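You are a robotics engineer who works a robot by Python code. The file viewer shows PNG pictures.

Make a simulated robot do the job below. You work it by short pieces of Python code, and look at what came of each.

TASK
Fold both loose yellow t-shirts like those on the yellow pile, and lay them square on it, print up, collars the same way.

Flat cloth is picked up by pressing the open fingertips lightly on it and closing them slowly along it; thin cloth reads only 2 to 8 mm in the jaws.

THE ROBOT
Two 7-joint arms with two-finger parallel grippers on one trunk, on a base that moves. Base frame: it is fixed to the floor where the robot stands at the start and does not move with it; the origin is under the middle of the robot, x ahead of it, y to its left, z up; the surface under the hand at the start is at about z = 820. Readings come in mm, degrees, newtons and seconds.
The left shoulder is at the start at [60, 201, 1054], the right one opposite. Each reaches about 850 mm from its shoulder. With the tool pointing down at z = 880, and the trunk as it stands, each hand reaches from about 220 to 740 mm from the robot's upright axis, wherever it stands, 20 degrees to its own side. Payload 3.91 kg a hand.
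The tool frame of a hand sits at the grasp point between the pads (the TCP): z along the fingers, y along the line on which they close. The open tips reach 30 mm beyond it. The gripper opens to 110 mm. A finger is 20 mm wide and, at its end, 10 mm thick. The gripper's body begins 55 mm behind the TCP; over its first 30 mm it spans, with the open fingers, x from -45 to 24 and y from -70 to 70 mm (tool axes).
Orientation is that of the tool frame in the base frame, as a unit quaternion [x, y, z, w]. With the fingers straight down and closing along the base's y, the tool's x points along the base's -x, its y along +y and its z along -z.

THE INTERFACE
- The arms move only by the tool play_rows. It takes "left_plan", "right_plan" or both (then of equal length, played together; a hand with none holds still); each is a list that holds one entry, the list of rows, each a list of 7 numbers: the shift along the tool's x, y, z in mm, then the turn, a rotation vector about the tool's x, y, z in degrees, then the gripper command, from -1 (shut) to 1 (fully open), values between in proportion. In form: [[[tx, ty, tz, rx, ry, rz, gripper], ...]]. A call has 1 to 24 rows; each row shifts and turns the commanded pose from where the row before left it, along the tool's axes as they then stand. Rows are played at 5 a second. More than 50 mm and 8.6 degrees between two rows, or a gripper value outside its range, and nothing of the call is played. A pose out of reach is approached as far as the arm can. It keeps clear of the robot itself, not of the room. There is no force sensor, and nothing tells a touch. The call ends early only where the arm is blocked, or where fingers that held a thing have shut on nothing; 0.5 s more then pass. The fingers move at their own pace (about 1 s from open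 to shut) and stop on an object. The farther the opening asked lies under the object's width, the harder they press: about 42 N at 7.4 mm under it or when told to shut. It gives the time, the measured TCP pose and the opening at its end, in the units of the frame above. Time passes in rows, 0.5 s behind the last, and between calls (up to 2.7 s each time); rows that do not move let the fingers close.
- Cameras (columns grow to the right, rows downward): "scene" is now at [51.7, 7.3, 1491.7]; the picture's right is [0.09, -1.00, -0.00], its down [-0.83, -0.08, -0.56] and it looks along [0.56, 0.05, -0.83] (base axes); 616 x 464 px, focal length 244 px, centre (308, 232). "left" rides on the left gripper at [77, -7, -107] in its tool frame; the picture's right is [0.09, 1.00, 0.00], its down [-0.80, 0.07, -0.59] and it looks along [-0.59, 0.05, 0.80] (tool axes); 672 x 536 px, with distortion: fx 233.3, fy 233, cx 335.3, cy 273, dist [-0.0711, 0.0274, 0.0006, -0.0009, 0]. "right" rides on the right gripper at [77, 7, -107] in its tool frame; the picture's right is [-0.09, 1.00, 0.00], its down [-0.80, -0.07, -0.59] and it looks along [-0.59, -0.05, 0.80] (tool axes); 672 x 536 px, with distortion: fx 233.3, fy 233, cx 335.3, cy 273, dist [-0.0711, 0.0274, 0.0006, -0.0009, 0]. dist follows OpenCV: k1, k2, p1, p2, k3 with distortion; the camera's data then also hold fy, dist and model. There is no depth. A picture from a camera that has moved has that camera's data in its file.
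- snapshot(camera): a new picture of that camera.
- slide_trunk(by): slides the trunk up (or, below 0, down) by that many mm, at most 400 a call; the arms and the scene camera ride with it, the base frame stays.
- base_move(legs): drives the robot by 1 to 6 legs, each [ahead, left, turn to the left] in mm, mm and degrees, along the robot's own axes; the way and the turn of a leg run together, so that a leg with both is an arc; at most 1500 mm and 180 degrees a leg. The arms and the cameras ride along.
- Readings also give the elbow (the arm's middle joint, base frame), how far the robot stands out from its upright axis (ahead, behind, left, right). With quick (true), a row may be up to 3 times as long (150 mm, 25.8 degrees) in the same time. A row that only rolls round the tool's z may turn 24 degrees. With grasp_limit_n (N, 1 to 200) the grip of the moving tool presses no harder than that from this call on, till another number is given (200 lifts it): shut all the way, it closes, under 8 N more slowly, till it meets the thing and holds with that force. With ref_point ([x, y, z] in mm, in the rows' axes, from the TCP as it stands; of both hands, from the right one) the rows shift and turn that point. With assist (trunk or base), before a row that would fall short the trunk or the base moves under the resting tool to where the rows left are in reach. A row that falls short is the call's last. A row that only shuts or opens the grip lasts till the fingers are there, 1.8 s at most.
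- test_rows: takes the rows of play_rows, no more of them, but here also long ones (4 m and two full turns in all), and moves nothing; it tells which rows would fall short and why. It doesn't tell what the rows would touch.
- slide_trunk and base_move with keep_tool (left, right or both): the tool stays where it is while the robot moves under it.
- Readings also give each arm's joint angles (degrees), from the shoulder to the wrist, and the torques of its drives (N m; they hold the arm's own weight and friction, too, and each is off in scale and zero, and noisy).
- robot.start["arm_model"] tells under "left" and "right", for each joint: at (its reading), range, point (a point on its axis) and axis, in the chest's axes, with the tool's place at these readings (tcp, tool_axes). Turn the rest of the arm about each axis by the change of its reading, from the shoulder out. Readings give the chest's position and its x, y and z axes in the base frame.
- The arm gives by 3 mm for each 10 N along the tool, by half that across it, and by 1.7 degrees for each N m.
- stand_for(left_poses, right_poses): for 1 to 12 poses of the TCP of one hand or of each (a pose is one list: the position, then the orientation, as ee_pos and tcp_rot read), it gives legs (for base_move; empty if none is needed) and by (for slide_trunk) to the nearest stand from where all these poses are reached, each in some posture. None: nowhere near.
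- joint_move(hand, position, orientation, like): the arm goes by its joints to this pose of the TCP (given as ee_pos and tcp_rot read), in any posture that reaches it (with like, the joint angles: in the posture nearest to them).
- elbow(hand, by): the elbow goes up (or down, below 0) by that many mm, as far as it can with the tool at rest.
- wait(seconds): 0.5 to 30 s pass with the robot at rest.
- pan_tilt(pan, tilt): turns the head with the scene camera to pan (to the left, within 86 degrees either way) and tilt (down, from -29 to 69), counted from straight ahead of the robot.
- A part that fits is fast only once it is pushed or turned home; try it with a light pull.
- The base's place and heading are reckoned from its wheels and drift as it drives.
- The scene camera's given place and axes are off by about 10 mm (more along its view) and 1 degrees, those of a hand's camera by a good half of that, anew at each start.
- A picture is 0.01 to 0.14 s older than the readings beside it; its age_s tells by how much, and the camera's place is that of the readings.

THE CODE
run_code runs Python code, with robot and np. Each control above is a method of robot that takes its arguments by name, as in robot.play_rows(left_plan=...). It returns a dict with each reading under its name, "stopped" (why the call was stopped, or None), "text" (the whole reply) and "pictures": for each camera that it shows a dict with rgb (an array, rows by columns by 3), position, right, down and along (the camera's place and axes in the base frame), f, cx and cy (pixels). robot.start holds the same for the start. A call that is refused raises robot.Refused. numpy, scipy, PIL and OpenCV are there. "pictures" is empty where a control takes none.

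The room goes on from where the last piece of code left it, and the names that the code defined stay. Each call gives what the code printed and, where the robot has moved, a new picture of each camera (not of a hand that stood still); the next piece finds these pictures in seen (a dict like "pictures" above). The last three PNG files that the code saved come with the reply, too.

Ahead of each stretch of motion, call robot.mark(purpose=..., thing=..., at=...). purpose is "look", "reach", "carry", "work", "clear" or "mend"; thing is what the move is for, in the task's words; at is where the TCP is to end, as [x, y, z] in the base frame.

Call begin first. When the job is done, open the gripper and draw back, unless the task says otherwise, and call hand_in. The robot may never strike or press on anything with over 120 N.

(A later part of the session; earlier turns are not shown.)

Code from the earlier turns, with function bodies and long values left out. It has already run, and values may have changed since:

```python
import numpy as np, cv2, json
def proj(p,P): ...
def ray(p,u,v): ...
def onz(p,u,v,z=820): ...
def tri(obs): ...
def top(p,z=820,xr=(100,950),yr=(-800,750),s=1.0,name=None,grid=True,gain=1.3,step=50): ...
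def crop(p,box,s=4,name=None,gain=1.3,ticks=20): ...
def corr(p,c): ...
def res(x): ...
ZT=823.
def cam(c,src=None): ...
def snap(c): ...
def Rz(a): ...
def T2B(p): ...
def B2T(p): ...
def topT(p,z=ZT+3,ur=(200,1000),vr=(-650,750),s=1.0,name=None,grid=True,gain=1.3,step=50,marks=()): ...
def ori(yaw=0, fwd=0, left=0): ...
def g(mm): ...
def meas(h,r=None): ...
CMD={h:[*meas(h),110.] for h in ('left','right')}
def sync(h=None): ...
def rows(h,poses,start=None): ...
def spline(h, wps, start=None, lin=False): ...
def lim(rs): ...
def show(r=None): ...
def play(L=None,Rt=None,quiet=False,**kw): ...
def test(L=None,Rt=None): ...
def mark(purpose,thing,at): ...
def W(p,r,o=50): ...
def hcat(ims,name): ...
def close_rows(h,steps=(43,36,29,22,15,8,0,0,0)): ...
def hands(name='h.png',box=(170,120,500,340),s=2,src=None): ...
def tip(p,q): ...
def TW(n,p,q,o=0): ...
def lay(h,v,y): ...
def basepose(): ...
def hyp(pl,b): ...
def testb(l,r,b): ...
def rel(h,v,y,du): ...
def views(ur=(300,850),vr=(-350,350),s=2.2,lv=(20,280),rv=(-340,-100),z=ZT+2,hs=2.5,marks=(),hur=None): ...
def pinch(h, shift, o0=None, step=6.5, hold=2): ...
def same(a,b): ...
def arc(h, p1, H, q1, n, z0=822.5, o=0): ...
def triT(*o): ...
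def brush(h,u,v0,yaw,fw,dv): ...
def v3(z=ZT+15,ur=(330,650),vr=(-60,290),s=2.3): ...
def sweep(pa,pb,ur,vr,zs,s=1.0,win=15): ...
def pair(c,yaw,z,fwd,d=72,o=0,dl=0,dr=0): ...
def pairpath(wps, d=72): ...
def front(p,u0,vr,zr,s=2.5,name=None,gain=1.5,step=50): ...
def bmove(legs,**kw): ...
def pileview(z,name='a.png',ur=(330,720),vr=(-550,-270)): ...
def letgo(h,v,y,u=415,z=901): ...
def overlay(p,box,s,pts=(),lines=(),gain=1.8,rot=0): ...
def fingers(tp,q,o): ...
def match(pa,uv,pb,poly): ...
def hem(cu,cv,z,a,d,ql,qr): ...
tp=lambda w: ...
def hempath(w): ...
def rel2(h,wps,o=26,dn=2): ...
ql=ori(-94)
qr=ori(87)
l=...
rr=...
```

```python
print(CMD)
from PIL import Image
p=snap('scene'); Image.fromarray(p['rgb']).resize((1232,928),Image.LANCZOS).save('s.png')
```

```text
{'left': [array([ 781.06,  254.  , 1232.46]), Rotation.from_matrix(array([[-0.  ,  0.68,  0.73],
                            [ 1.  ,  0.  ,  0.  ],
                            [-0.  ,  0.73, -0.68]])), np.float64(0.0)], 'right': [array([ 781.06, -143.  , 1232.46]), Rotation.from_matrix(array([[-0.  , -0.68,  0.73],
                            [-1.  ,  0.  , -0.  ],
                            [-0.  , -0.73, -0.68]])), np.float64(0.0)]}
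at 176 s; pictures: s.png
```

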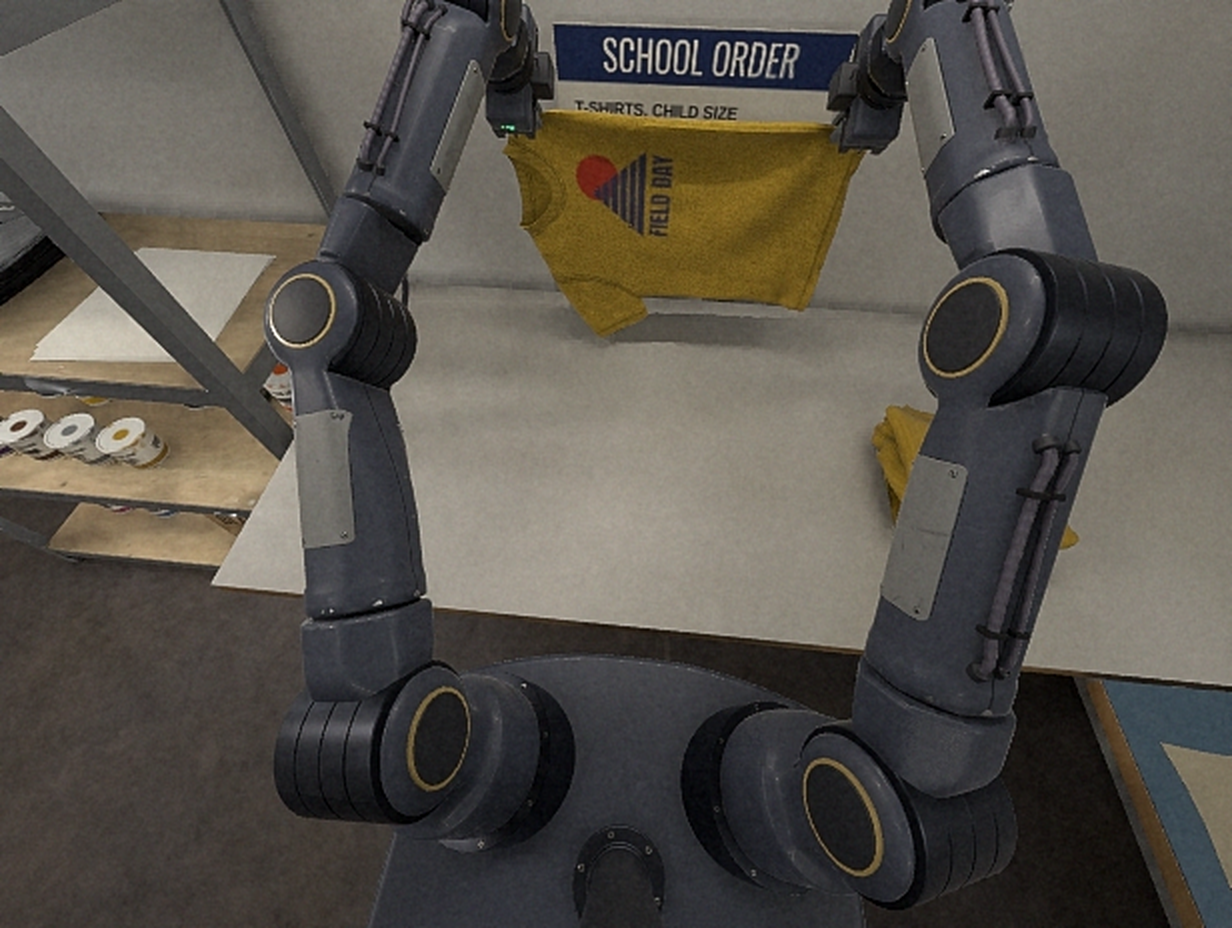

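```python
show()
p=snap('scene')
front(p,800,(-250,380),(800,1260),s=2,name='a.png')
hcat([Image.fromarray(np.clip(snap(c)['rgb']*1.4,0,255).astype(np.uint8)) for c in ('left','right')],'b.png')
```

```text
left pos [ 782.3  254.8 1231.6] err [ 1.2  0.8 -0.9] rot err 0.3 open 3.6 J [3.5, 59.0, 82.5, 29.0, -102.3, 76.3, -74.0] T [-7.82, -20.93, 3.41, 0.28, -0.56, -1.03, 0.07] elb [ 376.  339. 1212.]
right pos [ 781.3 -142.  1232.6] err [0.2 1.  0.1] rot err 0.3 open 5.7 J [-15.0, 47.5, -13.7, 29.6, -12.4, 58.5, -86.9] T [-8.6, -13.96, 0.68, -9.97, -0.39, -0.66, -0.11] elb [ 327. -158. 1291.]
t 174.5 stopped None chest [  29.8   61.6 1054.4] [37.7, 55.0, -10.6]
at 176 s; pictures: a.png, b.png
```

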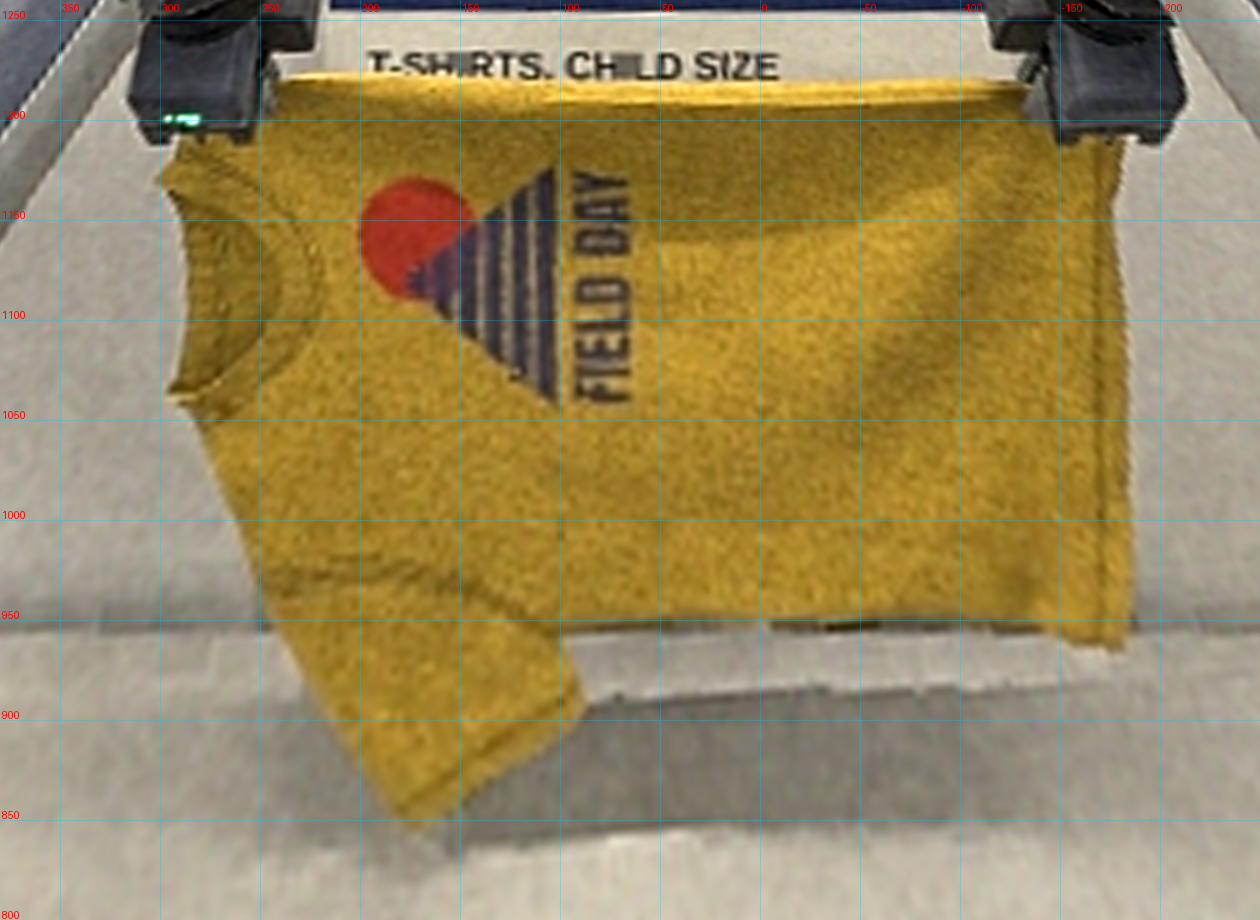

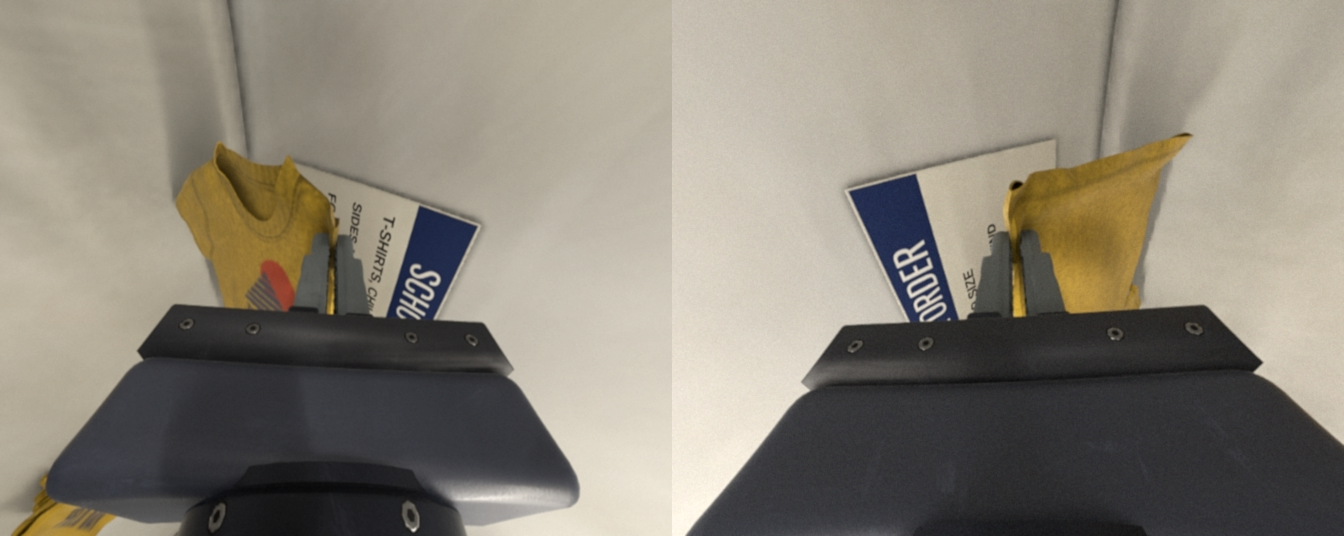

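```python
def lay2(h,v,y):
    return spline(h,[TW(3,[735,v,1152],ori(y,43)),TW(6,[568,v,985],ori(y,36)),TW(5,[437,v,863],ori(y,30)),TW(3,[390,v,836],ori(y,25))])
L=lay2('left',254,-90);Rr=lay2('right',-143,90)
print(lim(rows('left',L)),lim(rows('right',Rr)))
t=test(L,Rr);print(t)
if 'short' not in t.replace('none would fall short','').replace('no row would fall short','').lower() or True:
    pass
```

```text
[40.8  1.7] [40.8  1.7]
every row is in reach
at 176 s; pictures: scene
```

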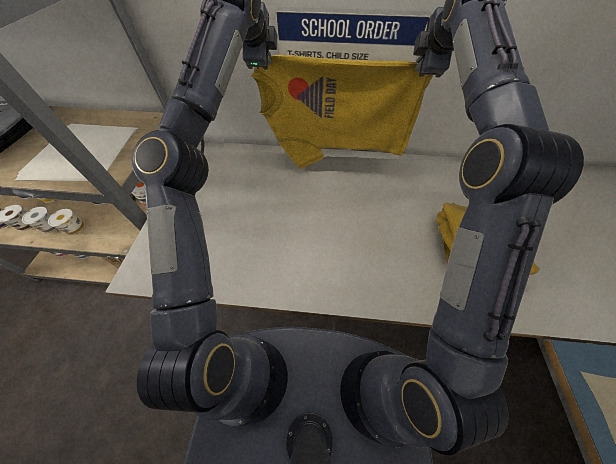

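```python
mark('work','second yellow t-shirt: lay it print down with one side folded in',L[-1][0])
play(L,Rr)
views(ur=(300,850),vr=(-280,400),s=1.8,lv=(80,360),rv=(-260,20),hs=2.2)
```

```text
left pos [376.9 255.3 862.6] err [-0.5  1.3 -0.6] rot err 0.4 open 3.6 J [60.0, 68.2, 76.8, 143.8, -114.9, 81.9, -5.4] T [-4.09, -11.91, 5.45, 0.26, -0.35, 0.08, 0.01] elb [ 244.  561. 1078.]
right pos [ 376.5 -140.5  863.3] err [-0.8  2.5  0.1] rot err 0.4 open 5.7 J [-44.5, 38.3, -51.9, 144.2, -29.4, -18.0, -58.2] T [-3.27, -5.6, -0.97, -2.6, -0.14, -0.21, -0.14] elb [ 236.  -93. 1353.]
t 180.0 stopped None chest [  28.1   62.2 1053.5] [37.7, 55.0, -10.6]
wall s 69.0
at 180 s; pictures: scene, right, left, a.png, b.png
```

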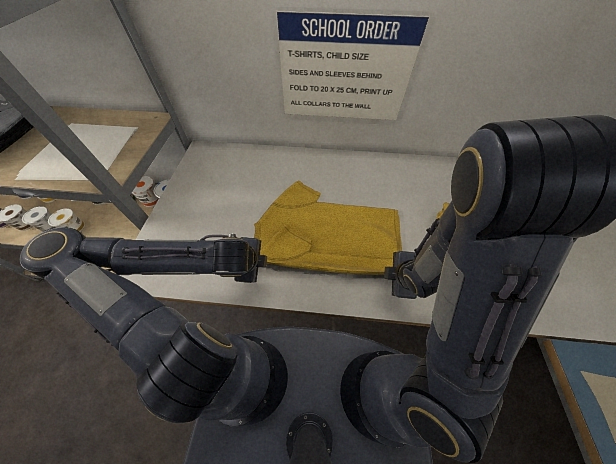

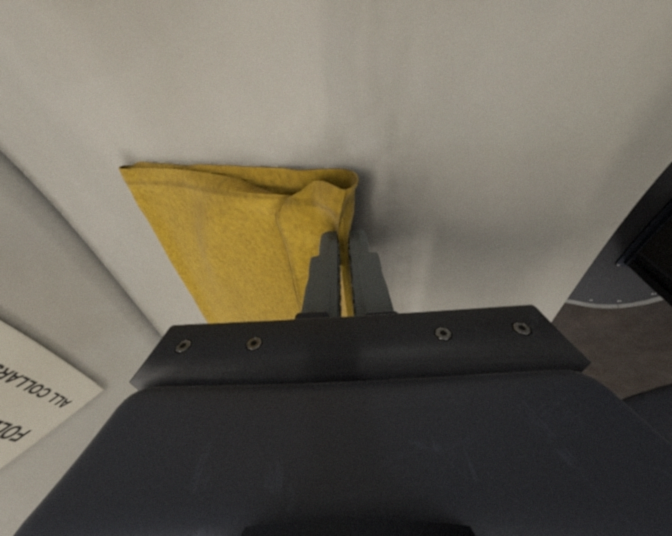

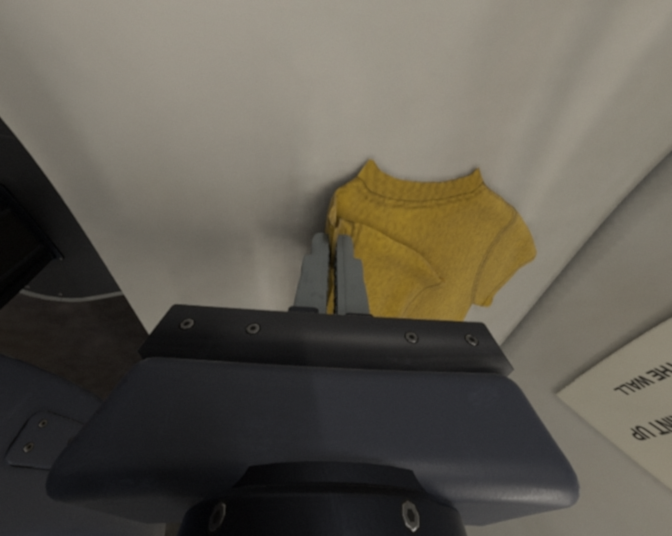

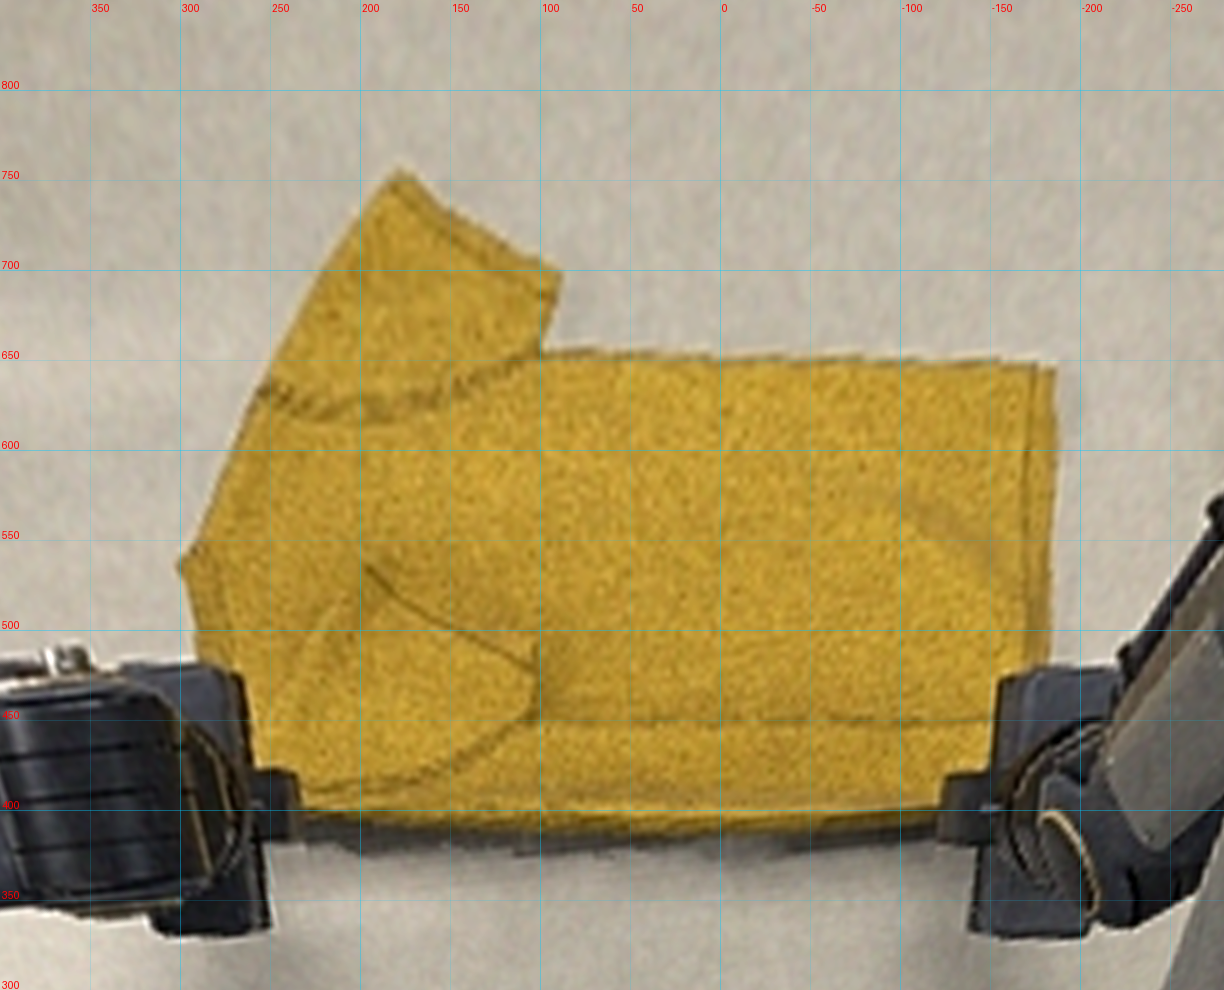

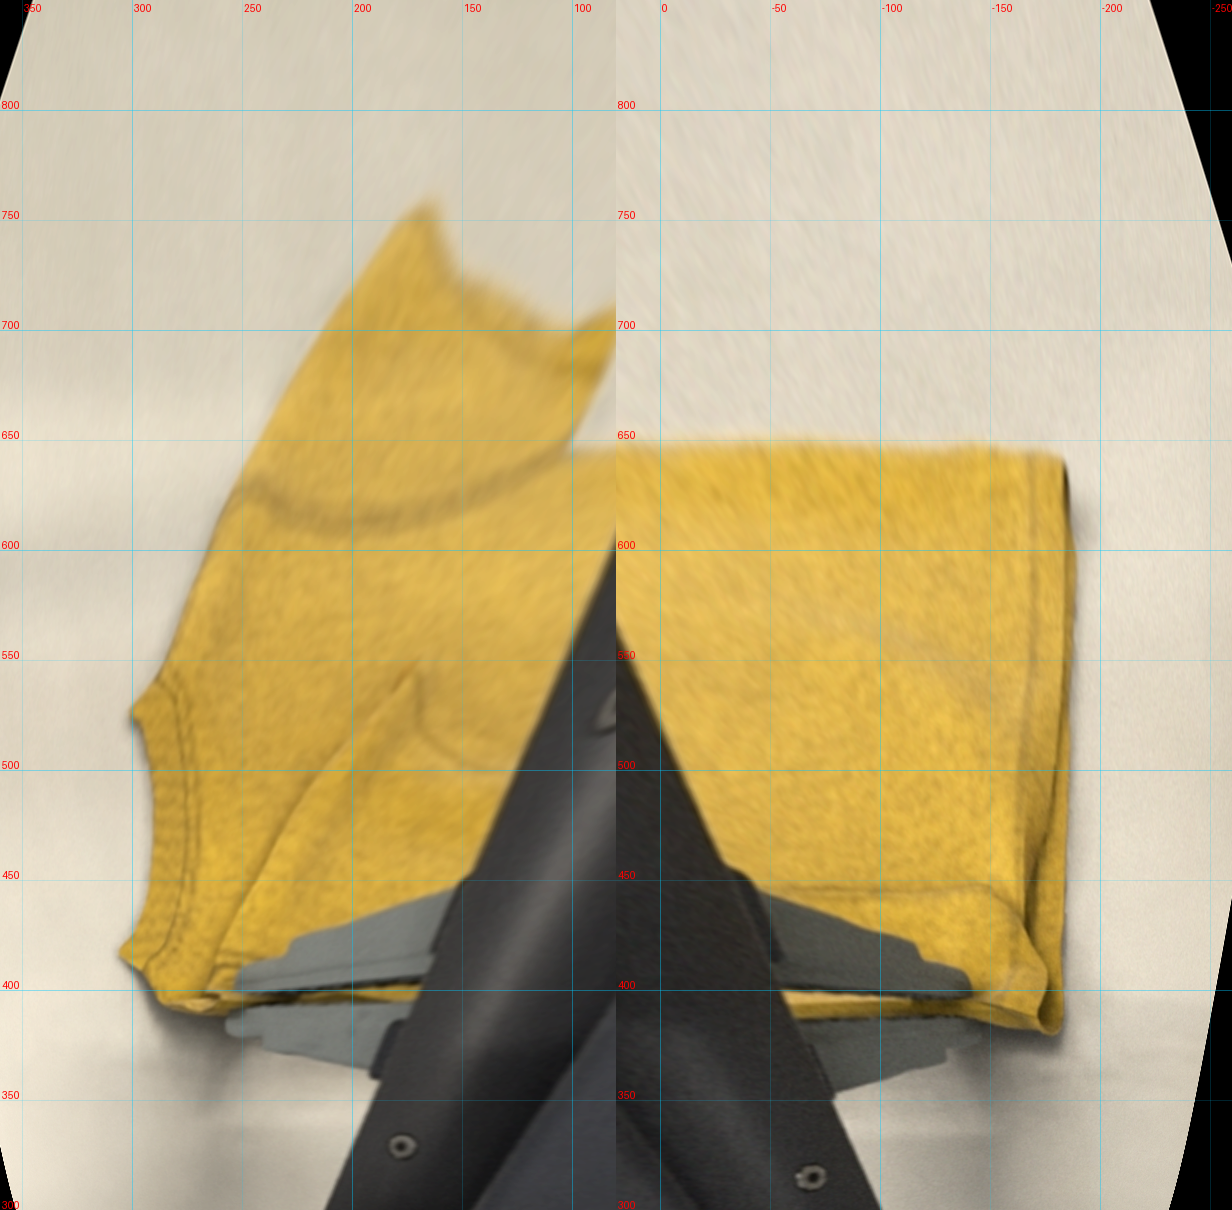

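```python
def rel3(h,v,y,tgt):
    q=ori(y,23);p=np.array([375,v,836.]);zz=q.apply([0,0,1])
    a=spline(h,[TW(2,p,q,0),TW(1,p,q,22),TW(2,p,q,22)],lin=True)
    b=spline(h,[TW(2,p-zz*35,ori(y,21),22),TW(2,[385,v,905],ori(y,14),24),TW(5,[(385+tgt[0])/2+40,(v+tgt[1])/2,915],ori(y,4),28),(5,np.array(tgt,float),ori(y,0),28)],start=a[-1])
    return a,b
La,Lb=rel3('left',254,-90,[716,176,897]);Ra,Rb=rel3('right',-143,90,[613,-162,897])
print(lim(rows('left',La+Lb)),lim(rows('right',Ra+Rb)))
print(test(La+Lb,Ra+Rb))
```

```text
[51.1  3.5] [38.   3.5]
every row is in reach
at 180 s; pictures: scene
```

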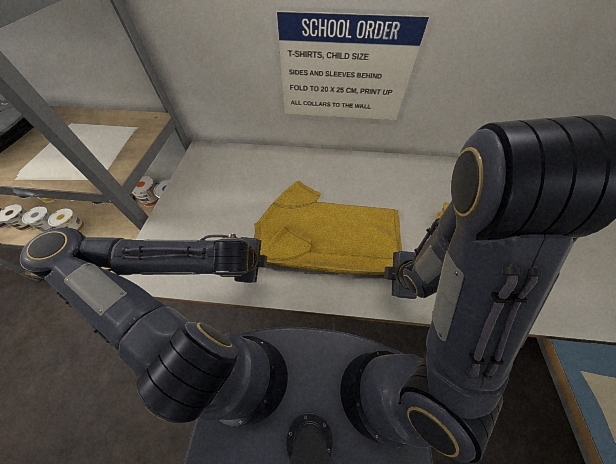

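```python
def rel3(h,v,y,tgt):
    q=ori(y,23);p=np.array([375,v,836.]);zz=q.apply([0,0,1])
    a=spline(h,[TW(2,p,q,0),TW(1,p,q,22),TW(2,p,q,22)],lin=True)
    b=spline(h,[TW(2,p-zz*35,ori(y,21),22),TW(2,[385,v,905],ori(y,14),24),TW(5,[(385+tgt[0])/2+20,(v+tgt[1])/2,912],ori(y,4),28),(5,np.array(tgt,float),ori(y,0),28)],start=a[-1])
    return a,b
La,Lb=rel3('left',254,-90,[716,176,897]);Ra,Rb=rel3('right',-143,90,[613,-162,897])
l1,l2=lim(rows('left',La+Lb)),lim(rows('right',Ra+Rb));print(l1,l2)
assert l1[0]<50 and l2[0]<50
mark('clear','second yellow t-shirt: let go of the first side fold',Lb[1][0])
play(La+Lb[:2],Ra+Rb[:2],quiet=True)
mark('reach','second yellow t-shirt: far sleeve and hem corner',Lb[-1][0])
play(Lb[2:],Rb[2:])
views(ur=(320,800),vr=(-260,360),s=2,lv=(60,330),rv=(-240,0),hs=2.4)
```

```text
[45.1  3.5] [31.7  3.5]
left pos [716.5 177.2 896.2] err [ 0.5  1.2 -0.8] rot err 0.2 open 27.6 J [2.5, 84.4, 70.6, 25.0, -88.7, 94.1, -69.4] T [-9.01, -22.83, 3.71, 0.4, -0.09, -0.03, 0.04] elb [ 423.  289. 1080.]
right pos [ 612.4 -160.5  895.8] err [-0.6  1.5 -1.2] rot err 0.2 open 27.6 J [-13.3, 52.1, -24.6, 72.3, -0.9, 57.2, -91.8] T [-8.88, -13.5, -0.05, -7.31, -0.25, -0.1, -0.08] elb [ 346. -153. 1271.]
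t 185.3 stopped None chest [  29.7   61.5 1054.5] [37.6, 55.0, -10.6]
wall s 4.7
at 185 s; pictures: scene, right, left, a.png, b.png
```

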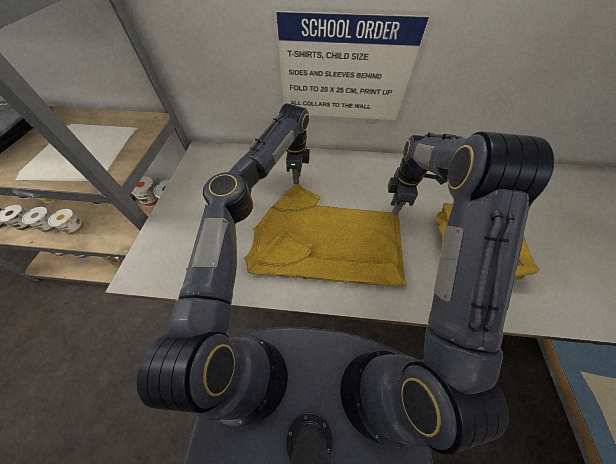

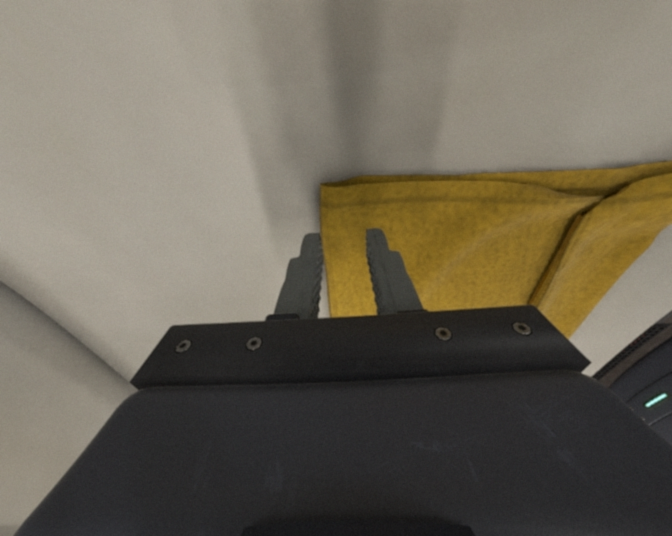

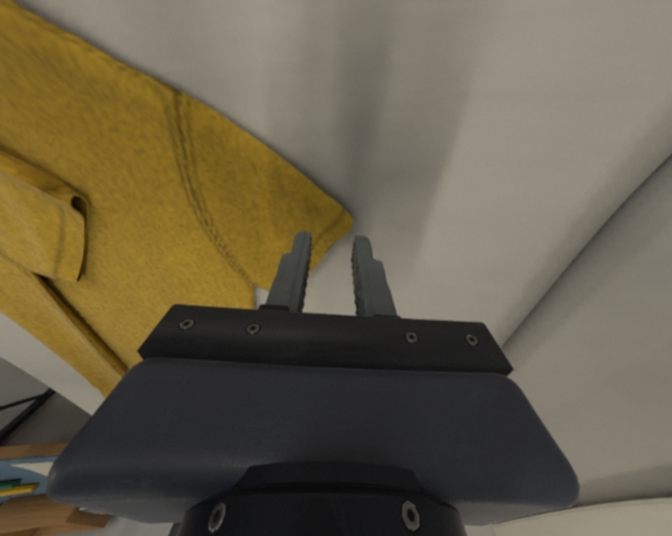

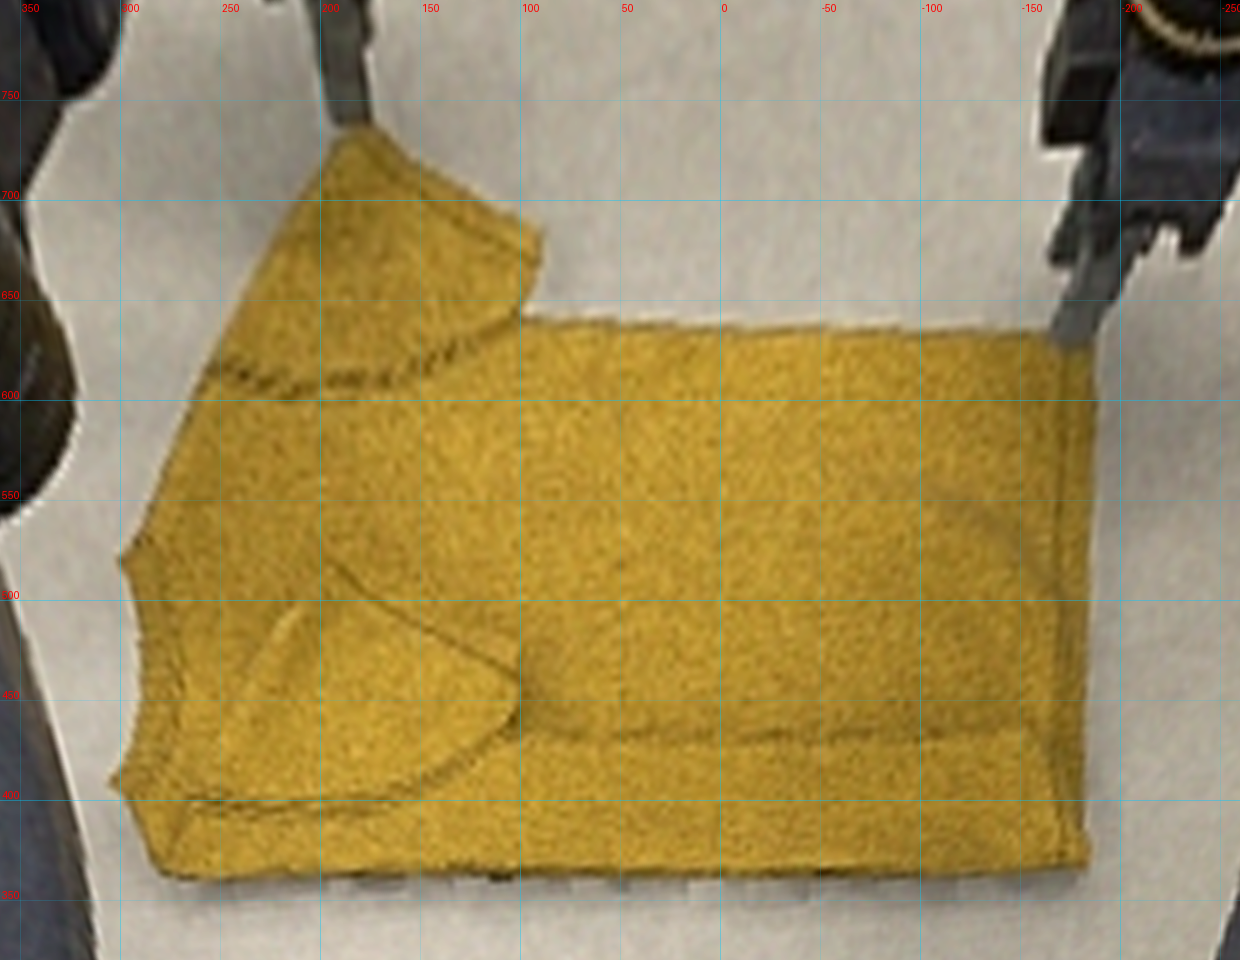

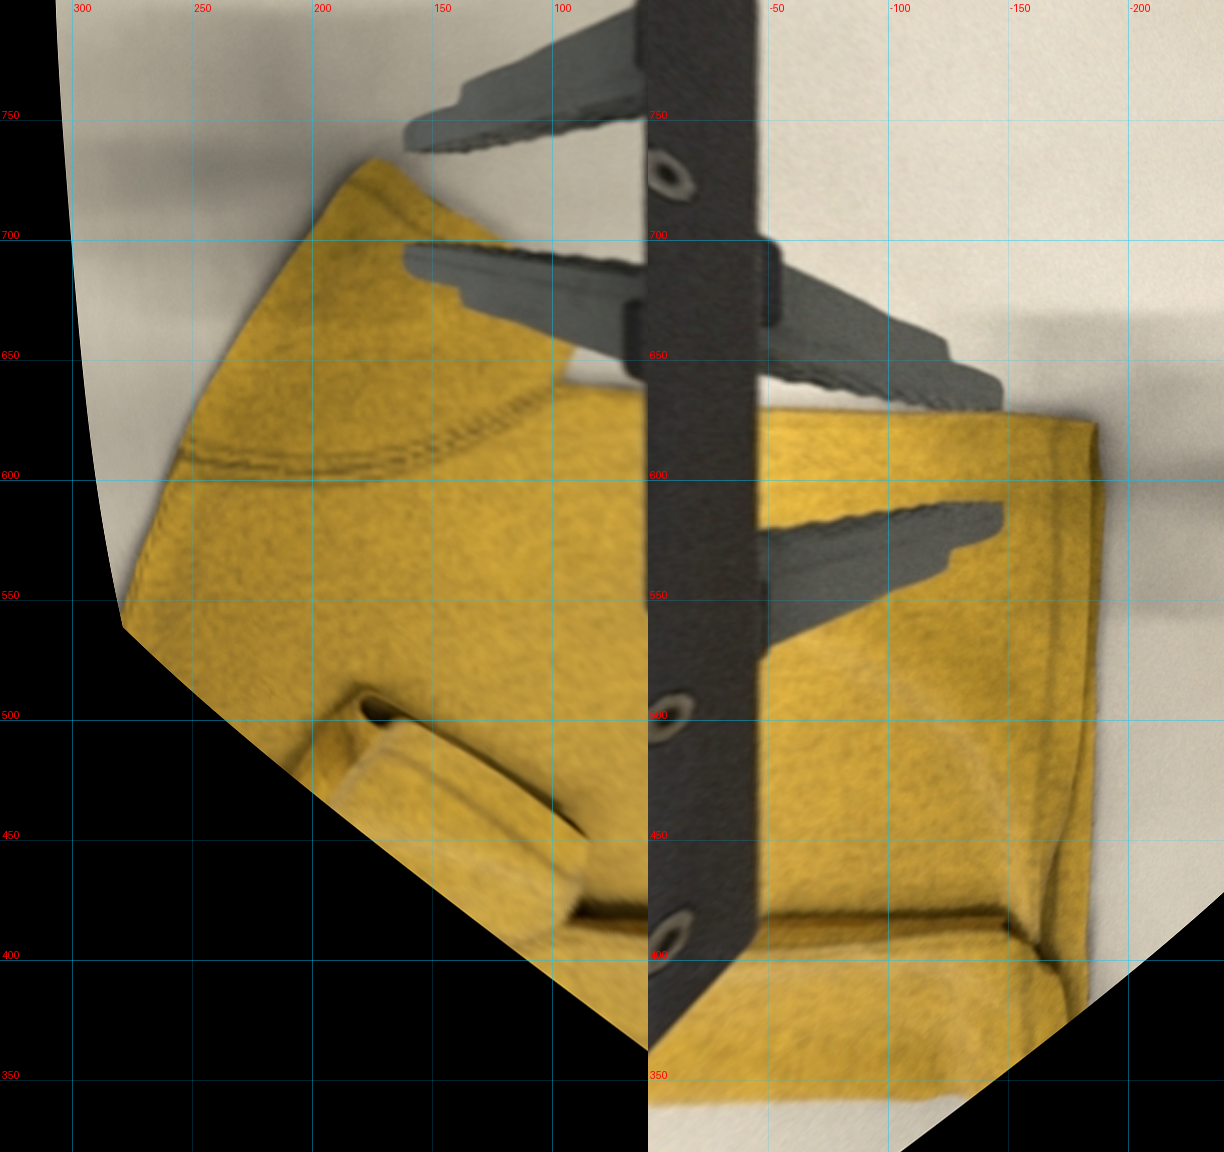

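```python
L=spline('left',[(2,[712,173,862],ori(-90),28),(2,[712,173,849],ori(-90),28)])
Rr=spline('right',[(2,[606,-166,862],ori(90),28),(2,[606,-166,849],ori(90),28)])
def pinch_from(w,shift,step=6,hold=2):
    p,q,o0=w
    seq=list(np.arange(o0-step,7,-step))+[0]
    out=[(np.asarray(p,float)+np.asarray(shift,float)*min(1,(o0-s)/(o0-3.5)),q,s) for s in seq]
    return out+[out[-1]]*hold
L+= [L[-1]]; Rr+=[Rr[-1]]
L+=pinch_from(L[-1],[-5,0,0]);Rr+=pinch_from(Rr[-1],[-11,0,0])
print(test(L,Rr))
mark('reach','second yellow t-shirt: far sleeve and hem corner',L[-1][0])
play(L,Rr)
hands('h.png')
```

```text
every row is in reach
left pos [708.9 173.6 852.4] err [1.9 0.6 3.4] rot err 0.4 open 2.4 J [6.2, 86.9, 68.5, 31.5, -88.2, 89.6, -65.6] T [-5.91, -15.47, 2.38, 0.38, 0.11, 0.66, 0.08] elb [ 422.  304. 1060.]
right pos [ 596.2 -164.5  852.1] err [1.2 1.5 3.1] rot err 0.4 open 3.0 J [-11.3, 54.0, -23.6, 77.5, -1.1, 49.5, -92.2] T [-6.54, -9.73, -0.47, -2.36, -0.25, 0.24, -0.09] elb [ 354. -158. 1260.]
t 187.6 stopped None chest [  29.    61.5 1054.6] [37.7, 55.0, -10.6]
wall s 40.7
at 188 s; pictures: scene, right, left, h.png
```

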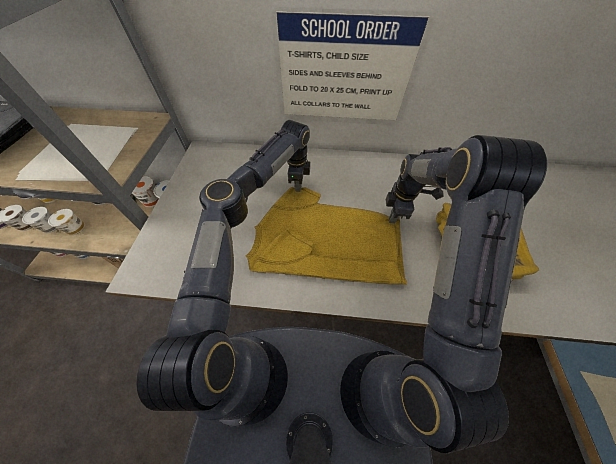

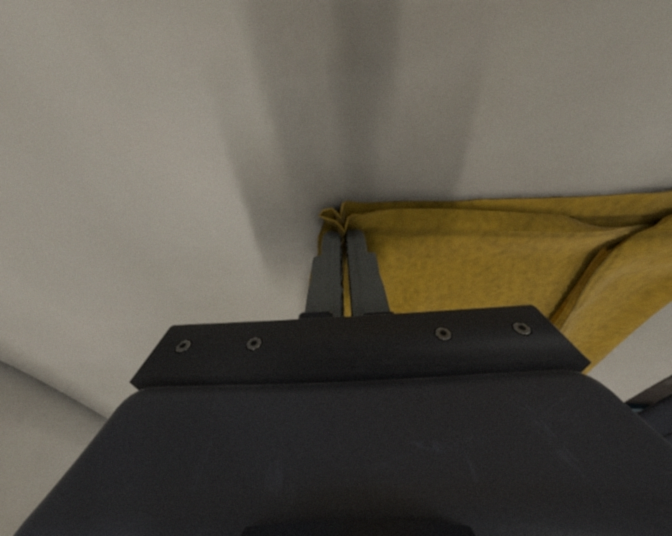

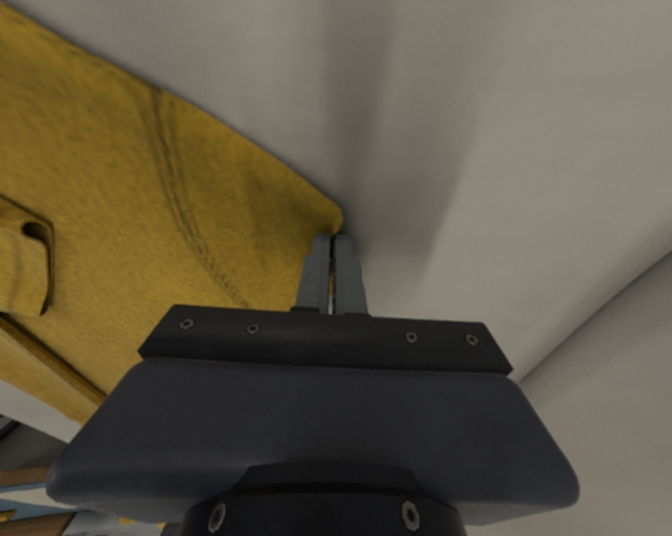

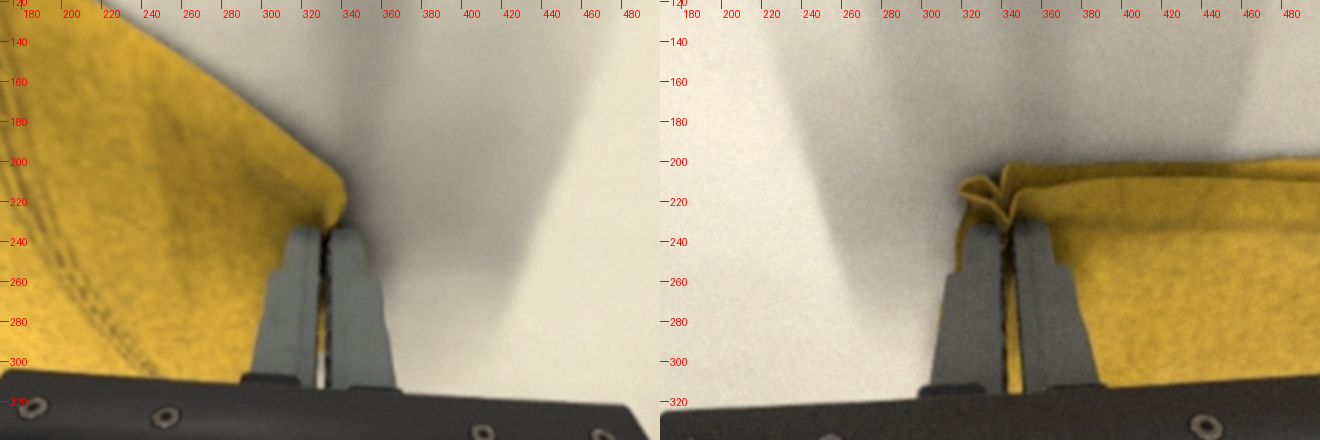

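```python
L=arc('left',[424,173,846],132,ori(-90,35),16)
Rr=arc('right',[520,-166,842],34,ori(90,35),16)
print(lim(rows('left',L)),lim(rows('right',Rr)));t=test(L,Rr);print(t)
assert 'every row is in reach' in t
mark('work','second yellow t-shirt: fold the far side and sleeve behind',L[-1][0])
play(L,Rr)
views(ur=(320,700),vr=(-260,360),s=2,lv=(60,330),rv=(-240,0),hs=2.4,z=ZT+10)
```

```text
[32.5  2.2] [9.8 2.2]
every row is in reach
left pos [406.7 173.9 869.6] err [-0.1  0.9 -1. ] rot err 0.4 open 2.1 J [34.2, 68.7, 64.1, 140.5, -125.2, 85.8, 16.7] T [-4.68, -13.05, 6.01, 0.3, -0.61, 0.22, -0.11] elb [ 346.  472. 1109.]
right pos [ 501.5 -164.2  865.9] err [-1.3  1.8 -0.7] rot err 0.2 open 2.7 J [-20.0, 37.7, -30.8, 125.7, -5.5, -15.9, -89.9] T [-6.09, -8.63, 0.07, -4.27, -0.07, -0.48, -0.13] elb [ 280. -165. 1330.]
t 191.4 stopped None chest [  28.6   61.8 1054.1] [37.7, 55.0, -10.6]
wall s 78.6
at 191 s; pictures: scene, right, left, a.png, b.png
```

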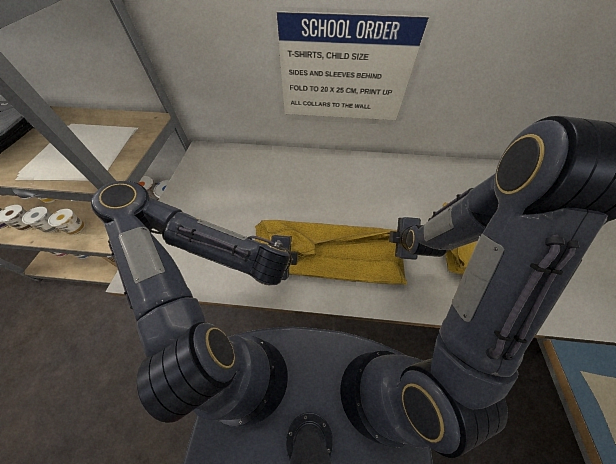

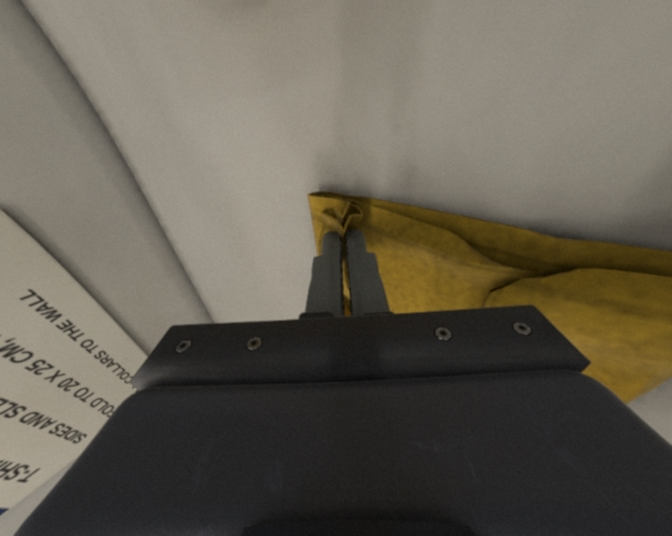

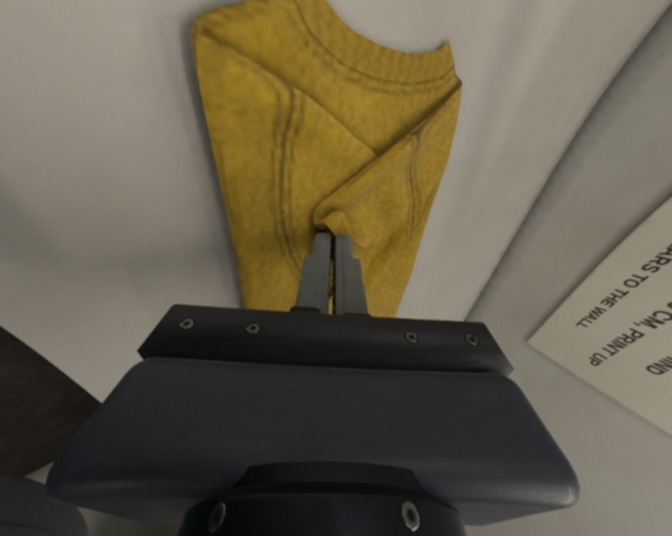

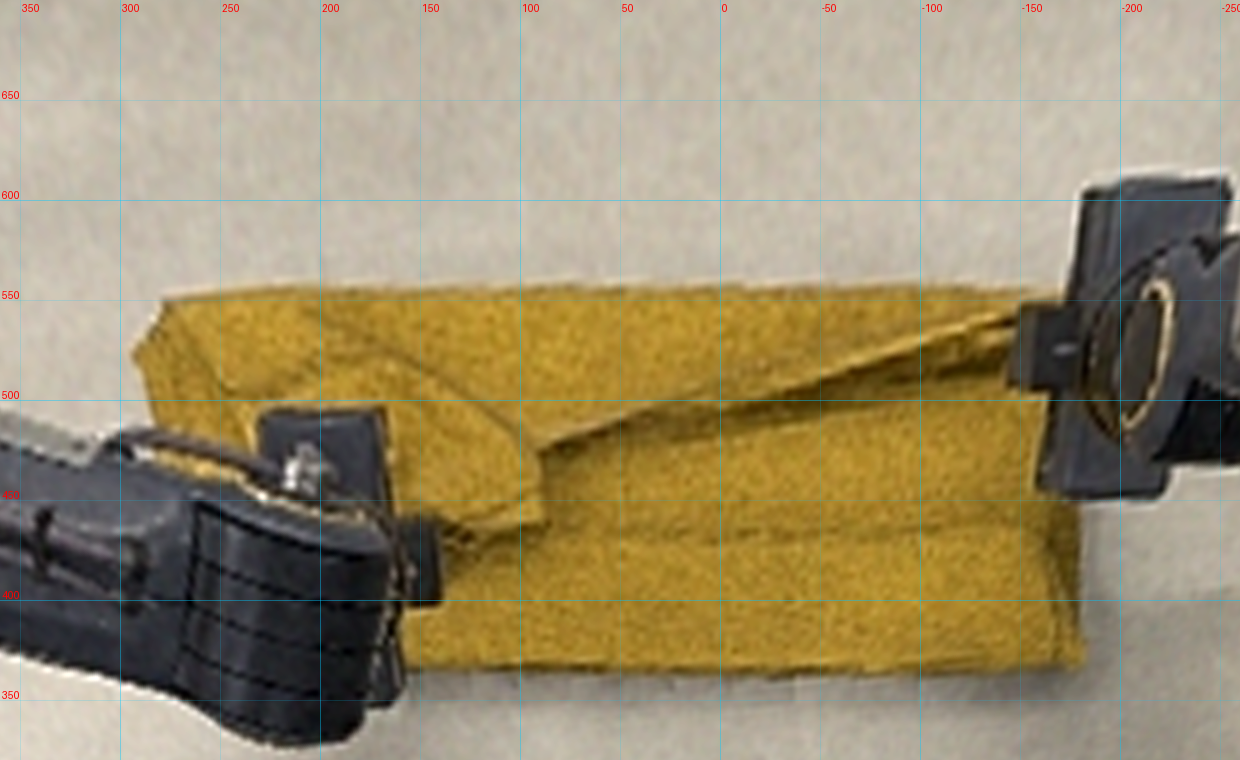

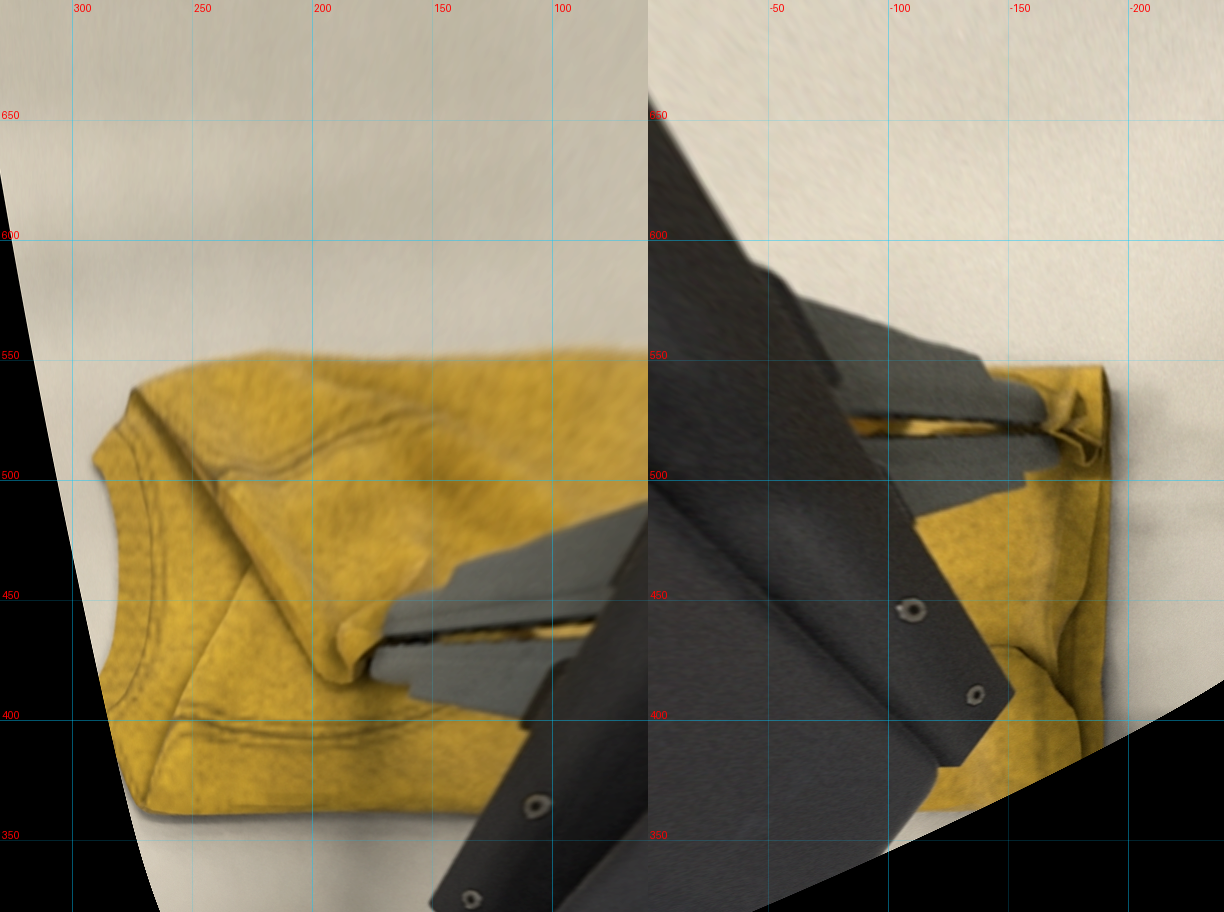

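```python
La=spline('left',[TW(1,[423,173,846],ori(-90,30),0),TW(1,[423,173,845],ori(-90,24),26),TW(2,[423,173,842],ori(-88,12),26)],lin=True)
La+=spline('left',[TW(2,[398,166,839],ori(-82,4),26),TW(3,[356,150,838],ori(-76,0),26),TW(2,[345,142,885],ori(-84,0),30)],start=La[-1],lin=True)
Ra=spline('right',[TW(1,[520,-166,842],ori(90,30),0),TW(1,[520,-166,841],ori(90,24),24),TW(2,[520,-166,838],ori(90,12),24)],lin=True)
Ra+=spline('right',[TW(2,[497,-165,835],ori(90,4),24),TW(3,[464,-163,836],ori(90,0),24),TW(2,[455,-163,885],ori(84,0),30)],start=Ra[-1],lin=True)
print(lim(rows('left',La)),lim(rows('right',Ra)));t=test(La,Ra);print(t)
assert 'every row is in reach' in t
mark('work','second yellow t-shirt: let go and smooth the side fold',La[-1][0])
play(La,Ra)
views(ur=(320,620),vr=(-260,360),s=2,lv=(40,330),rv=(-240,0),hs=2.4,z=ZT+12)
```

```text
[24.5  6.1] [24.9  6. ]
every row is in reach
left pos [345.4 142.6 914.6] err [ 0.4  0.6 -0.4] rot err 0.3 open 30.3 J [29.9, 66.1, 80.1, 127.0, -75.1, 88.3, 8.3] T [-4.4, -11.92, 6.33, -0.94, -0.04, 0.07, 0.11] elb [ 355.  455. 1130.]
right pos [ 453.6 -161.3  914.7] err [-1.4  1.7 -0.3] rot err 0.2 open 29.7 J [-26.5, 31.0, -33.4, 110.4, -5.0, 41.9, -83.2] T [-5.64, -7.34, 0.73, -6.2, -0.22, -0.04, -0.09] elb [ 243. -166. 1353.]
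t 194.2 stopped None chest [  28.8   61.6 1053.6] [37.7, 55.0, -10.6]
wall s 43.4
at 194 s; pictures: scene, right, left, a.png, b.png
```

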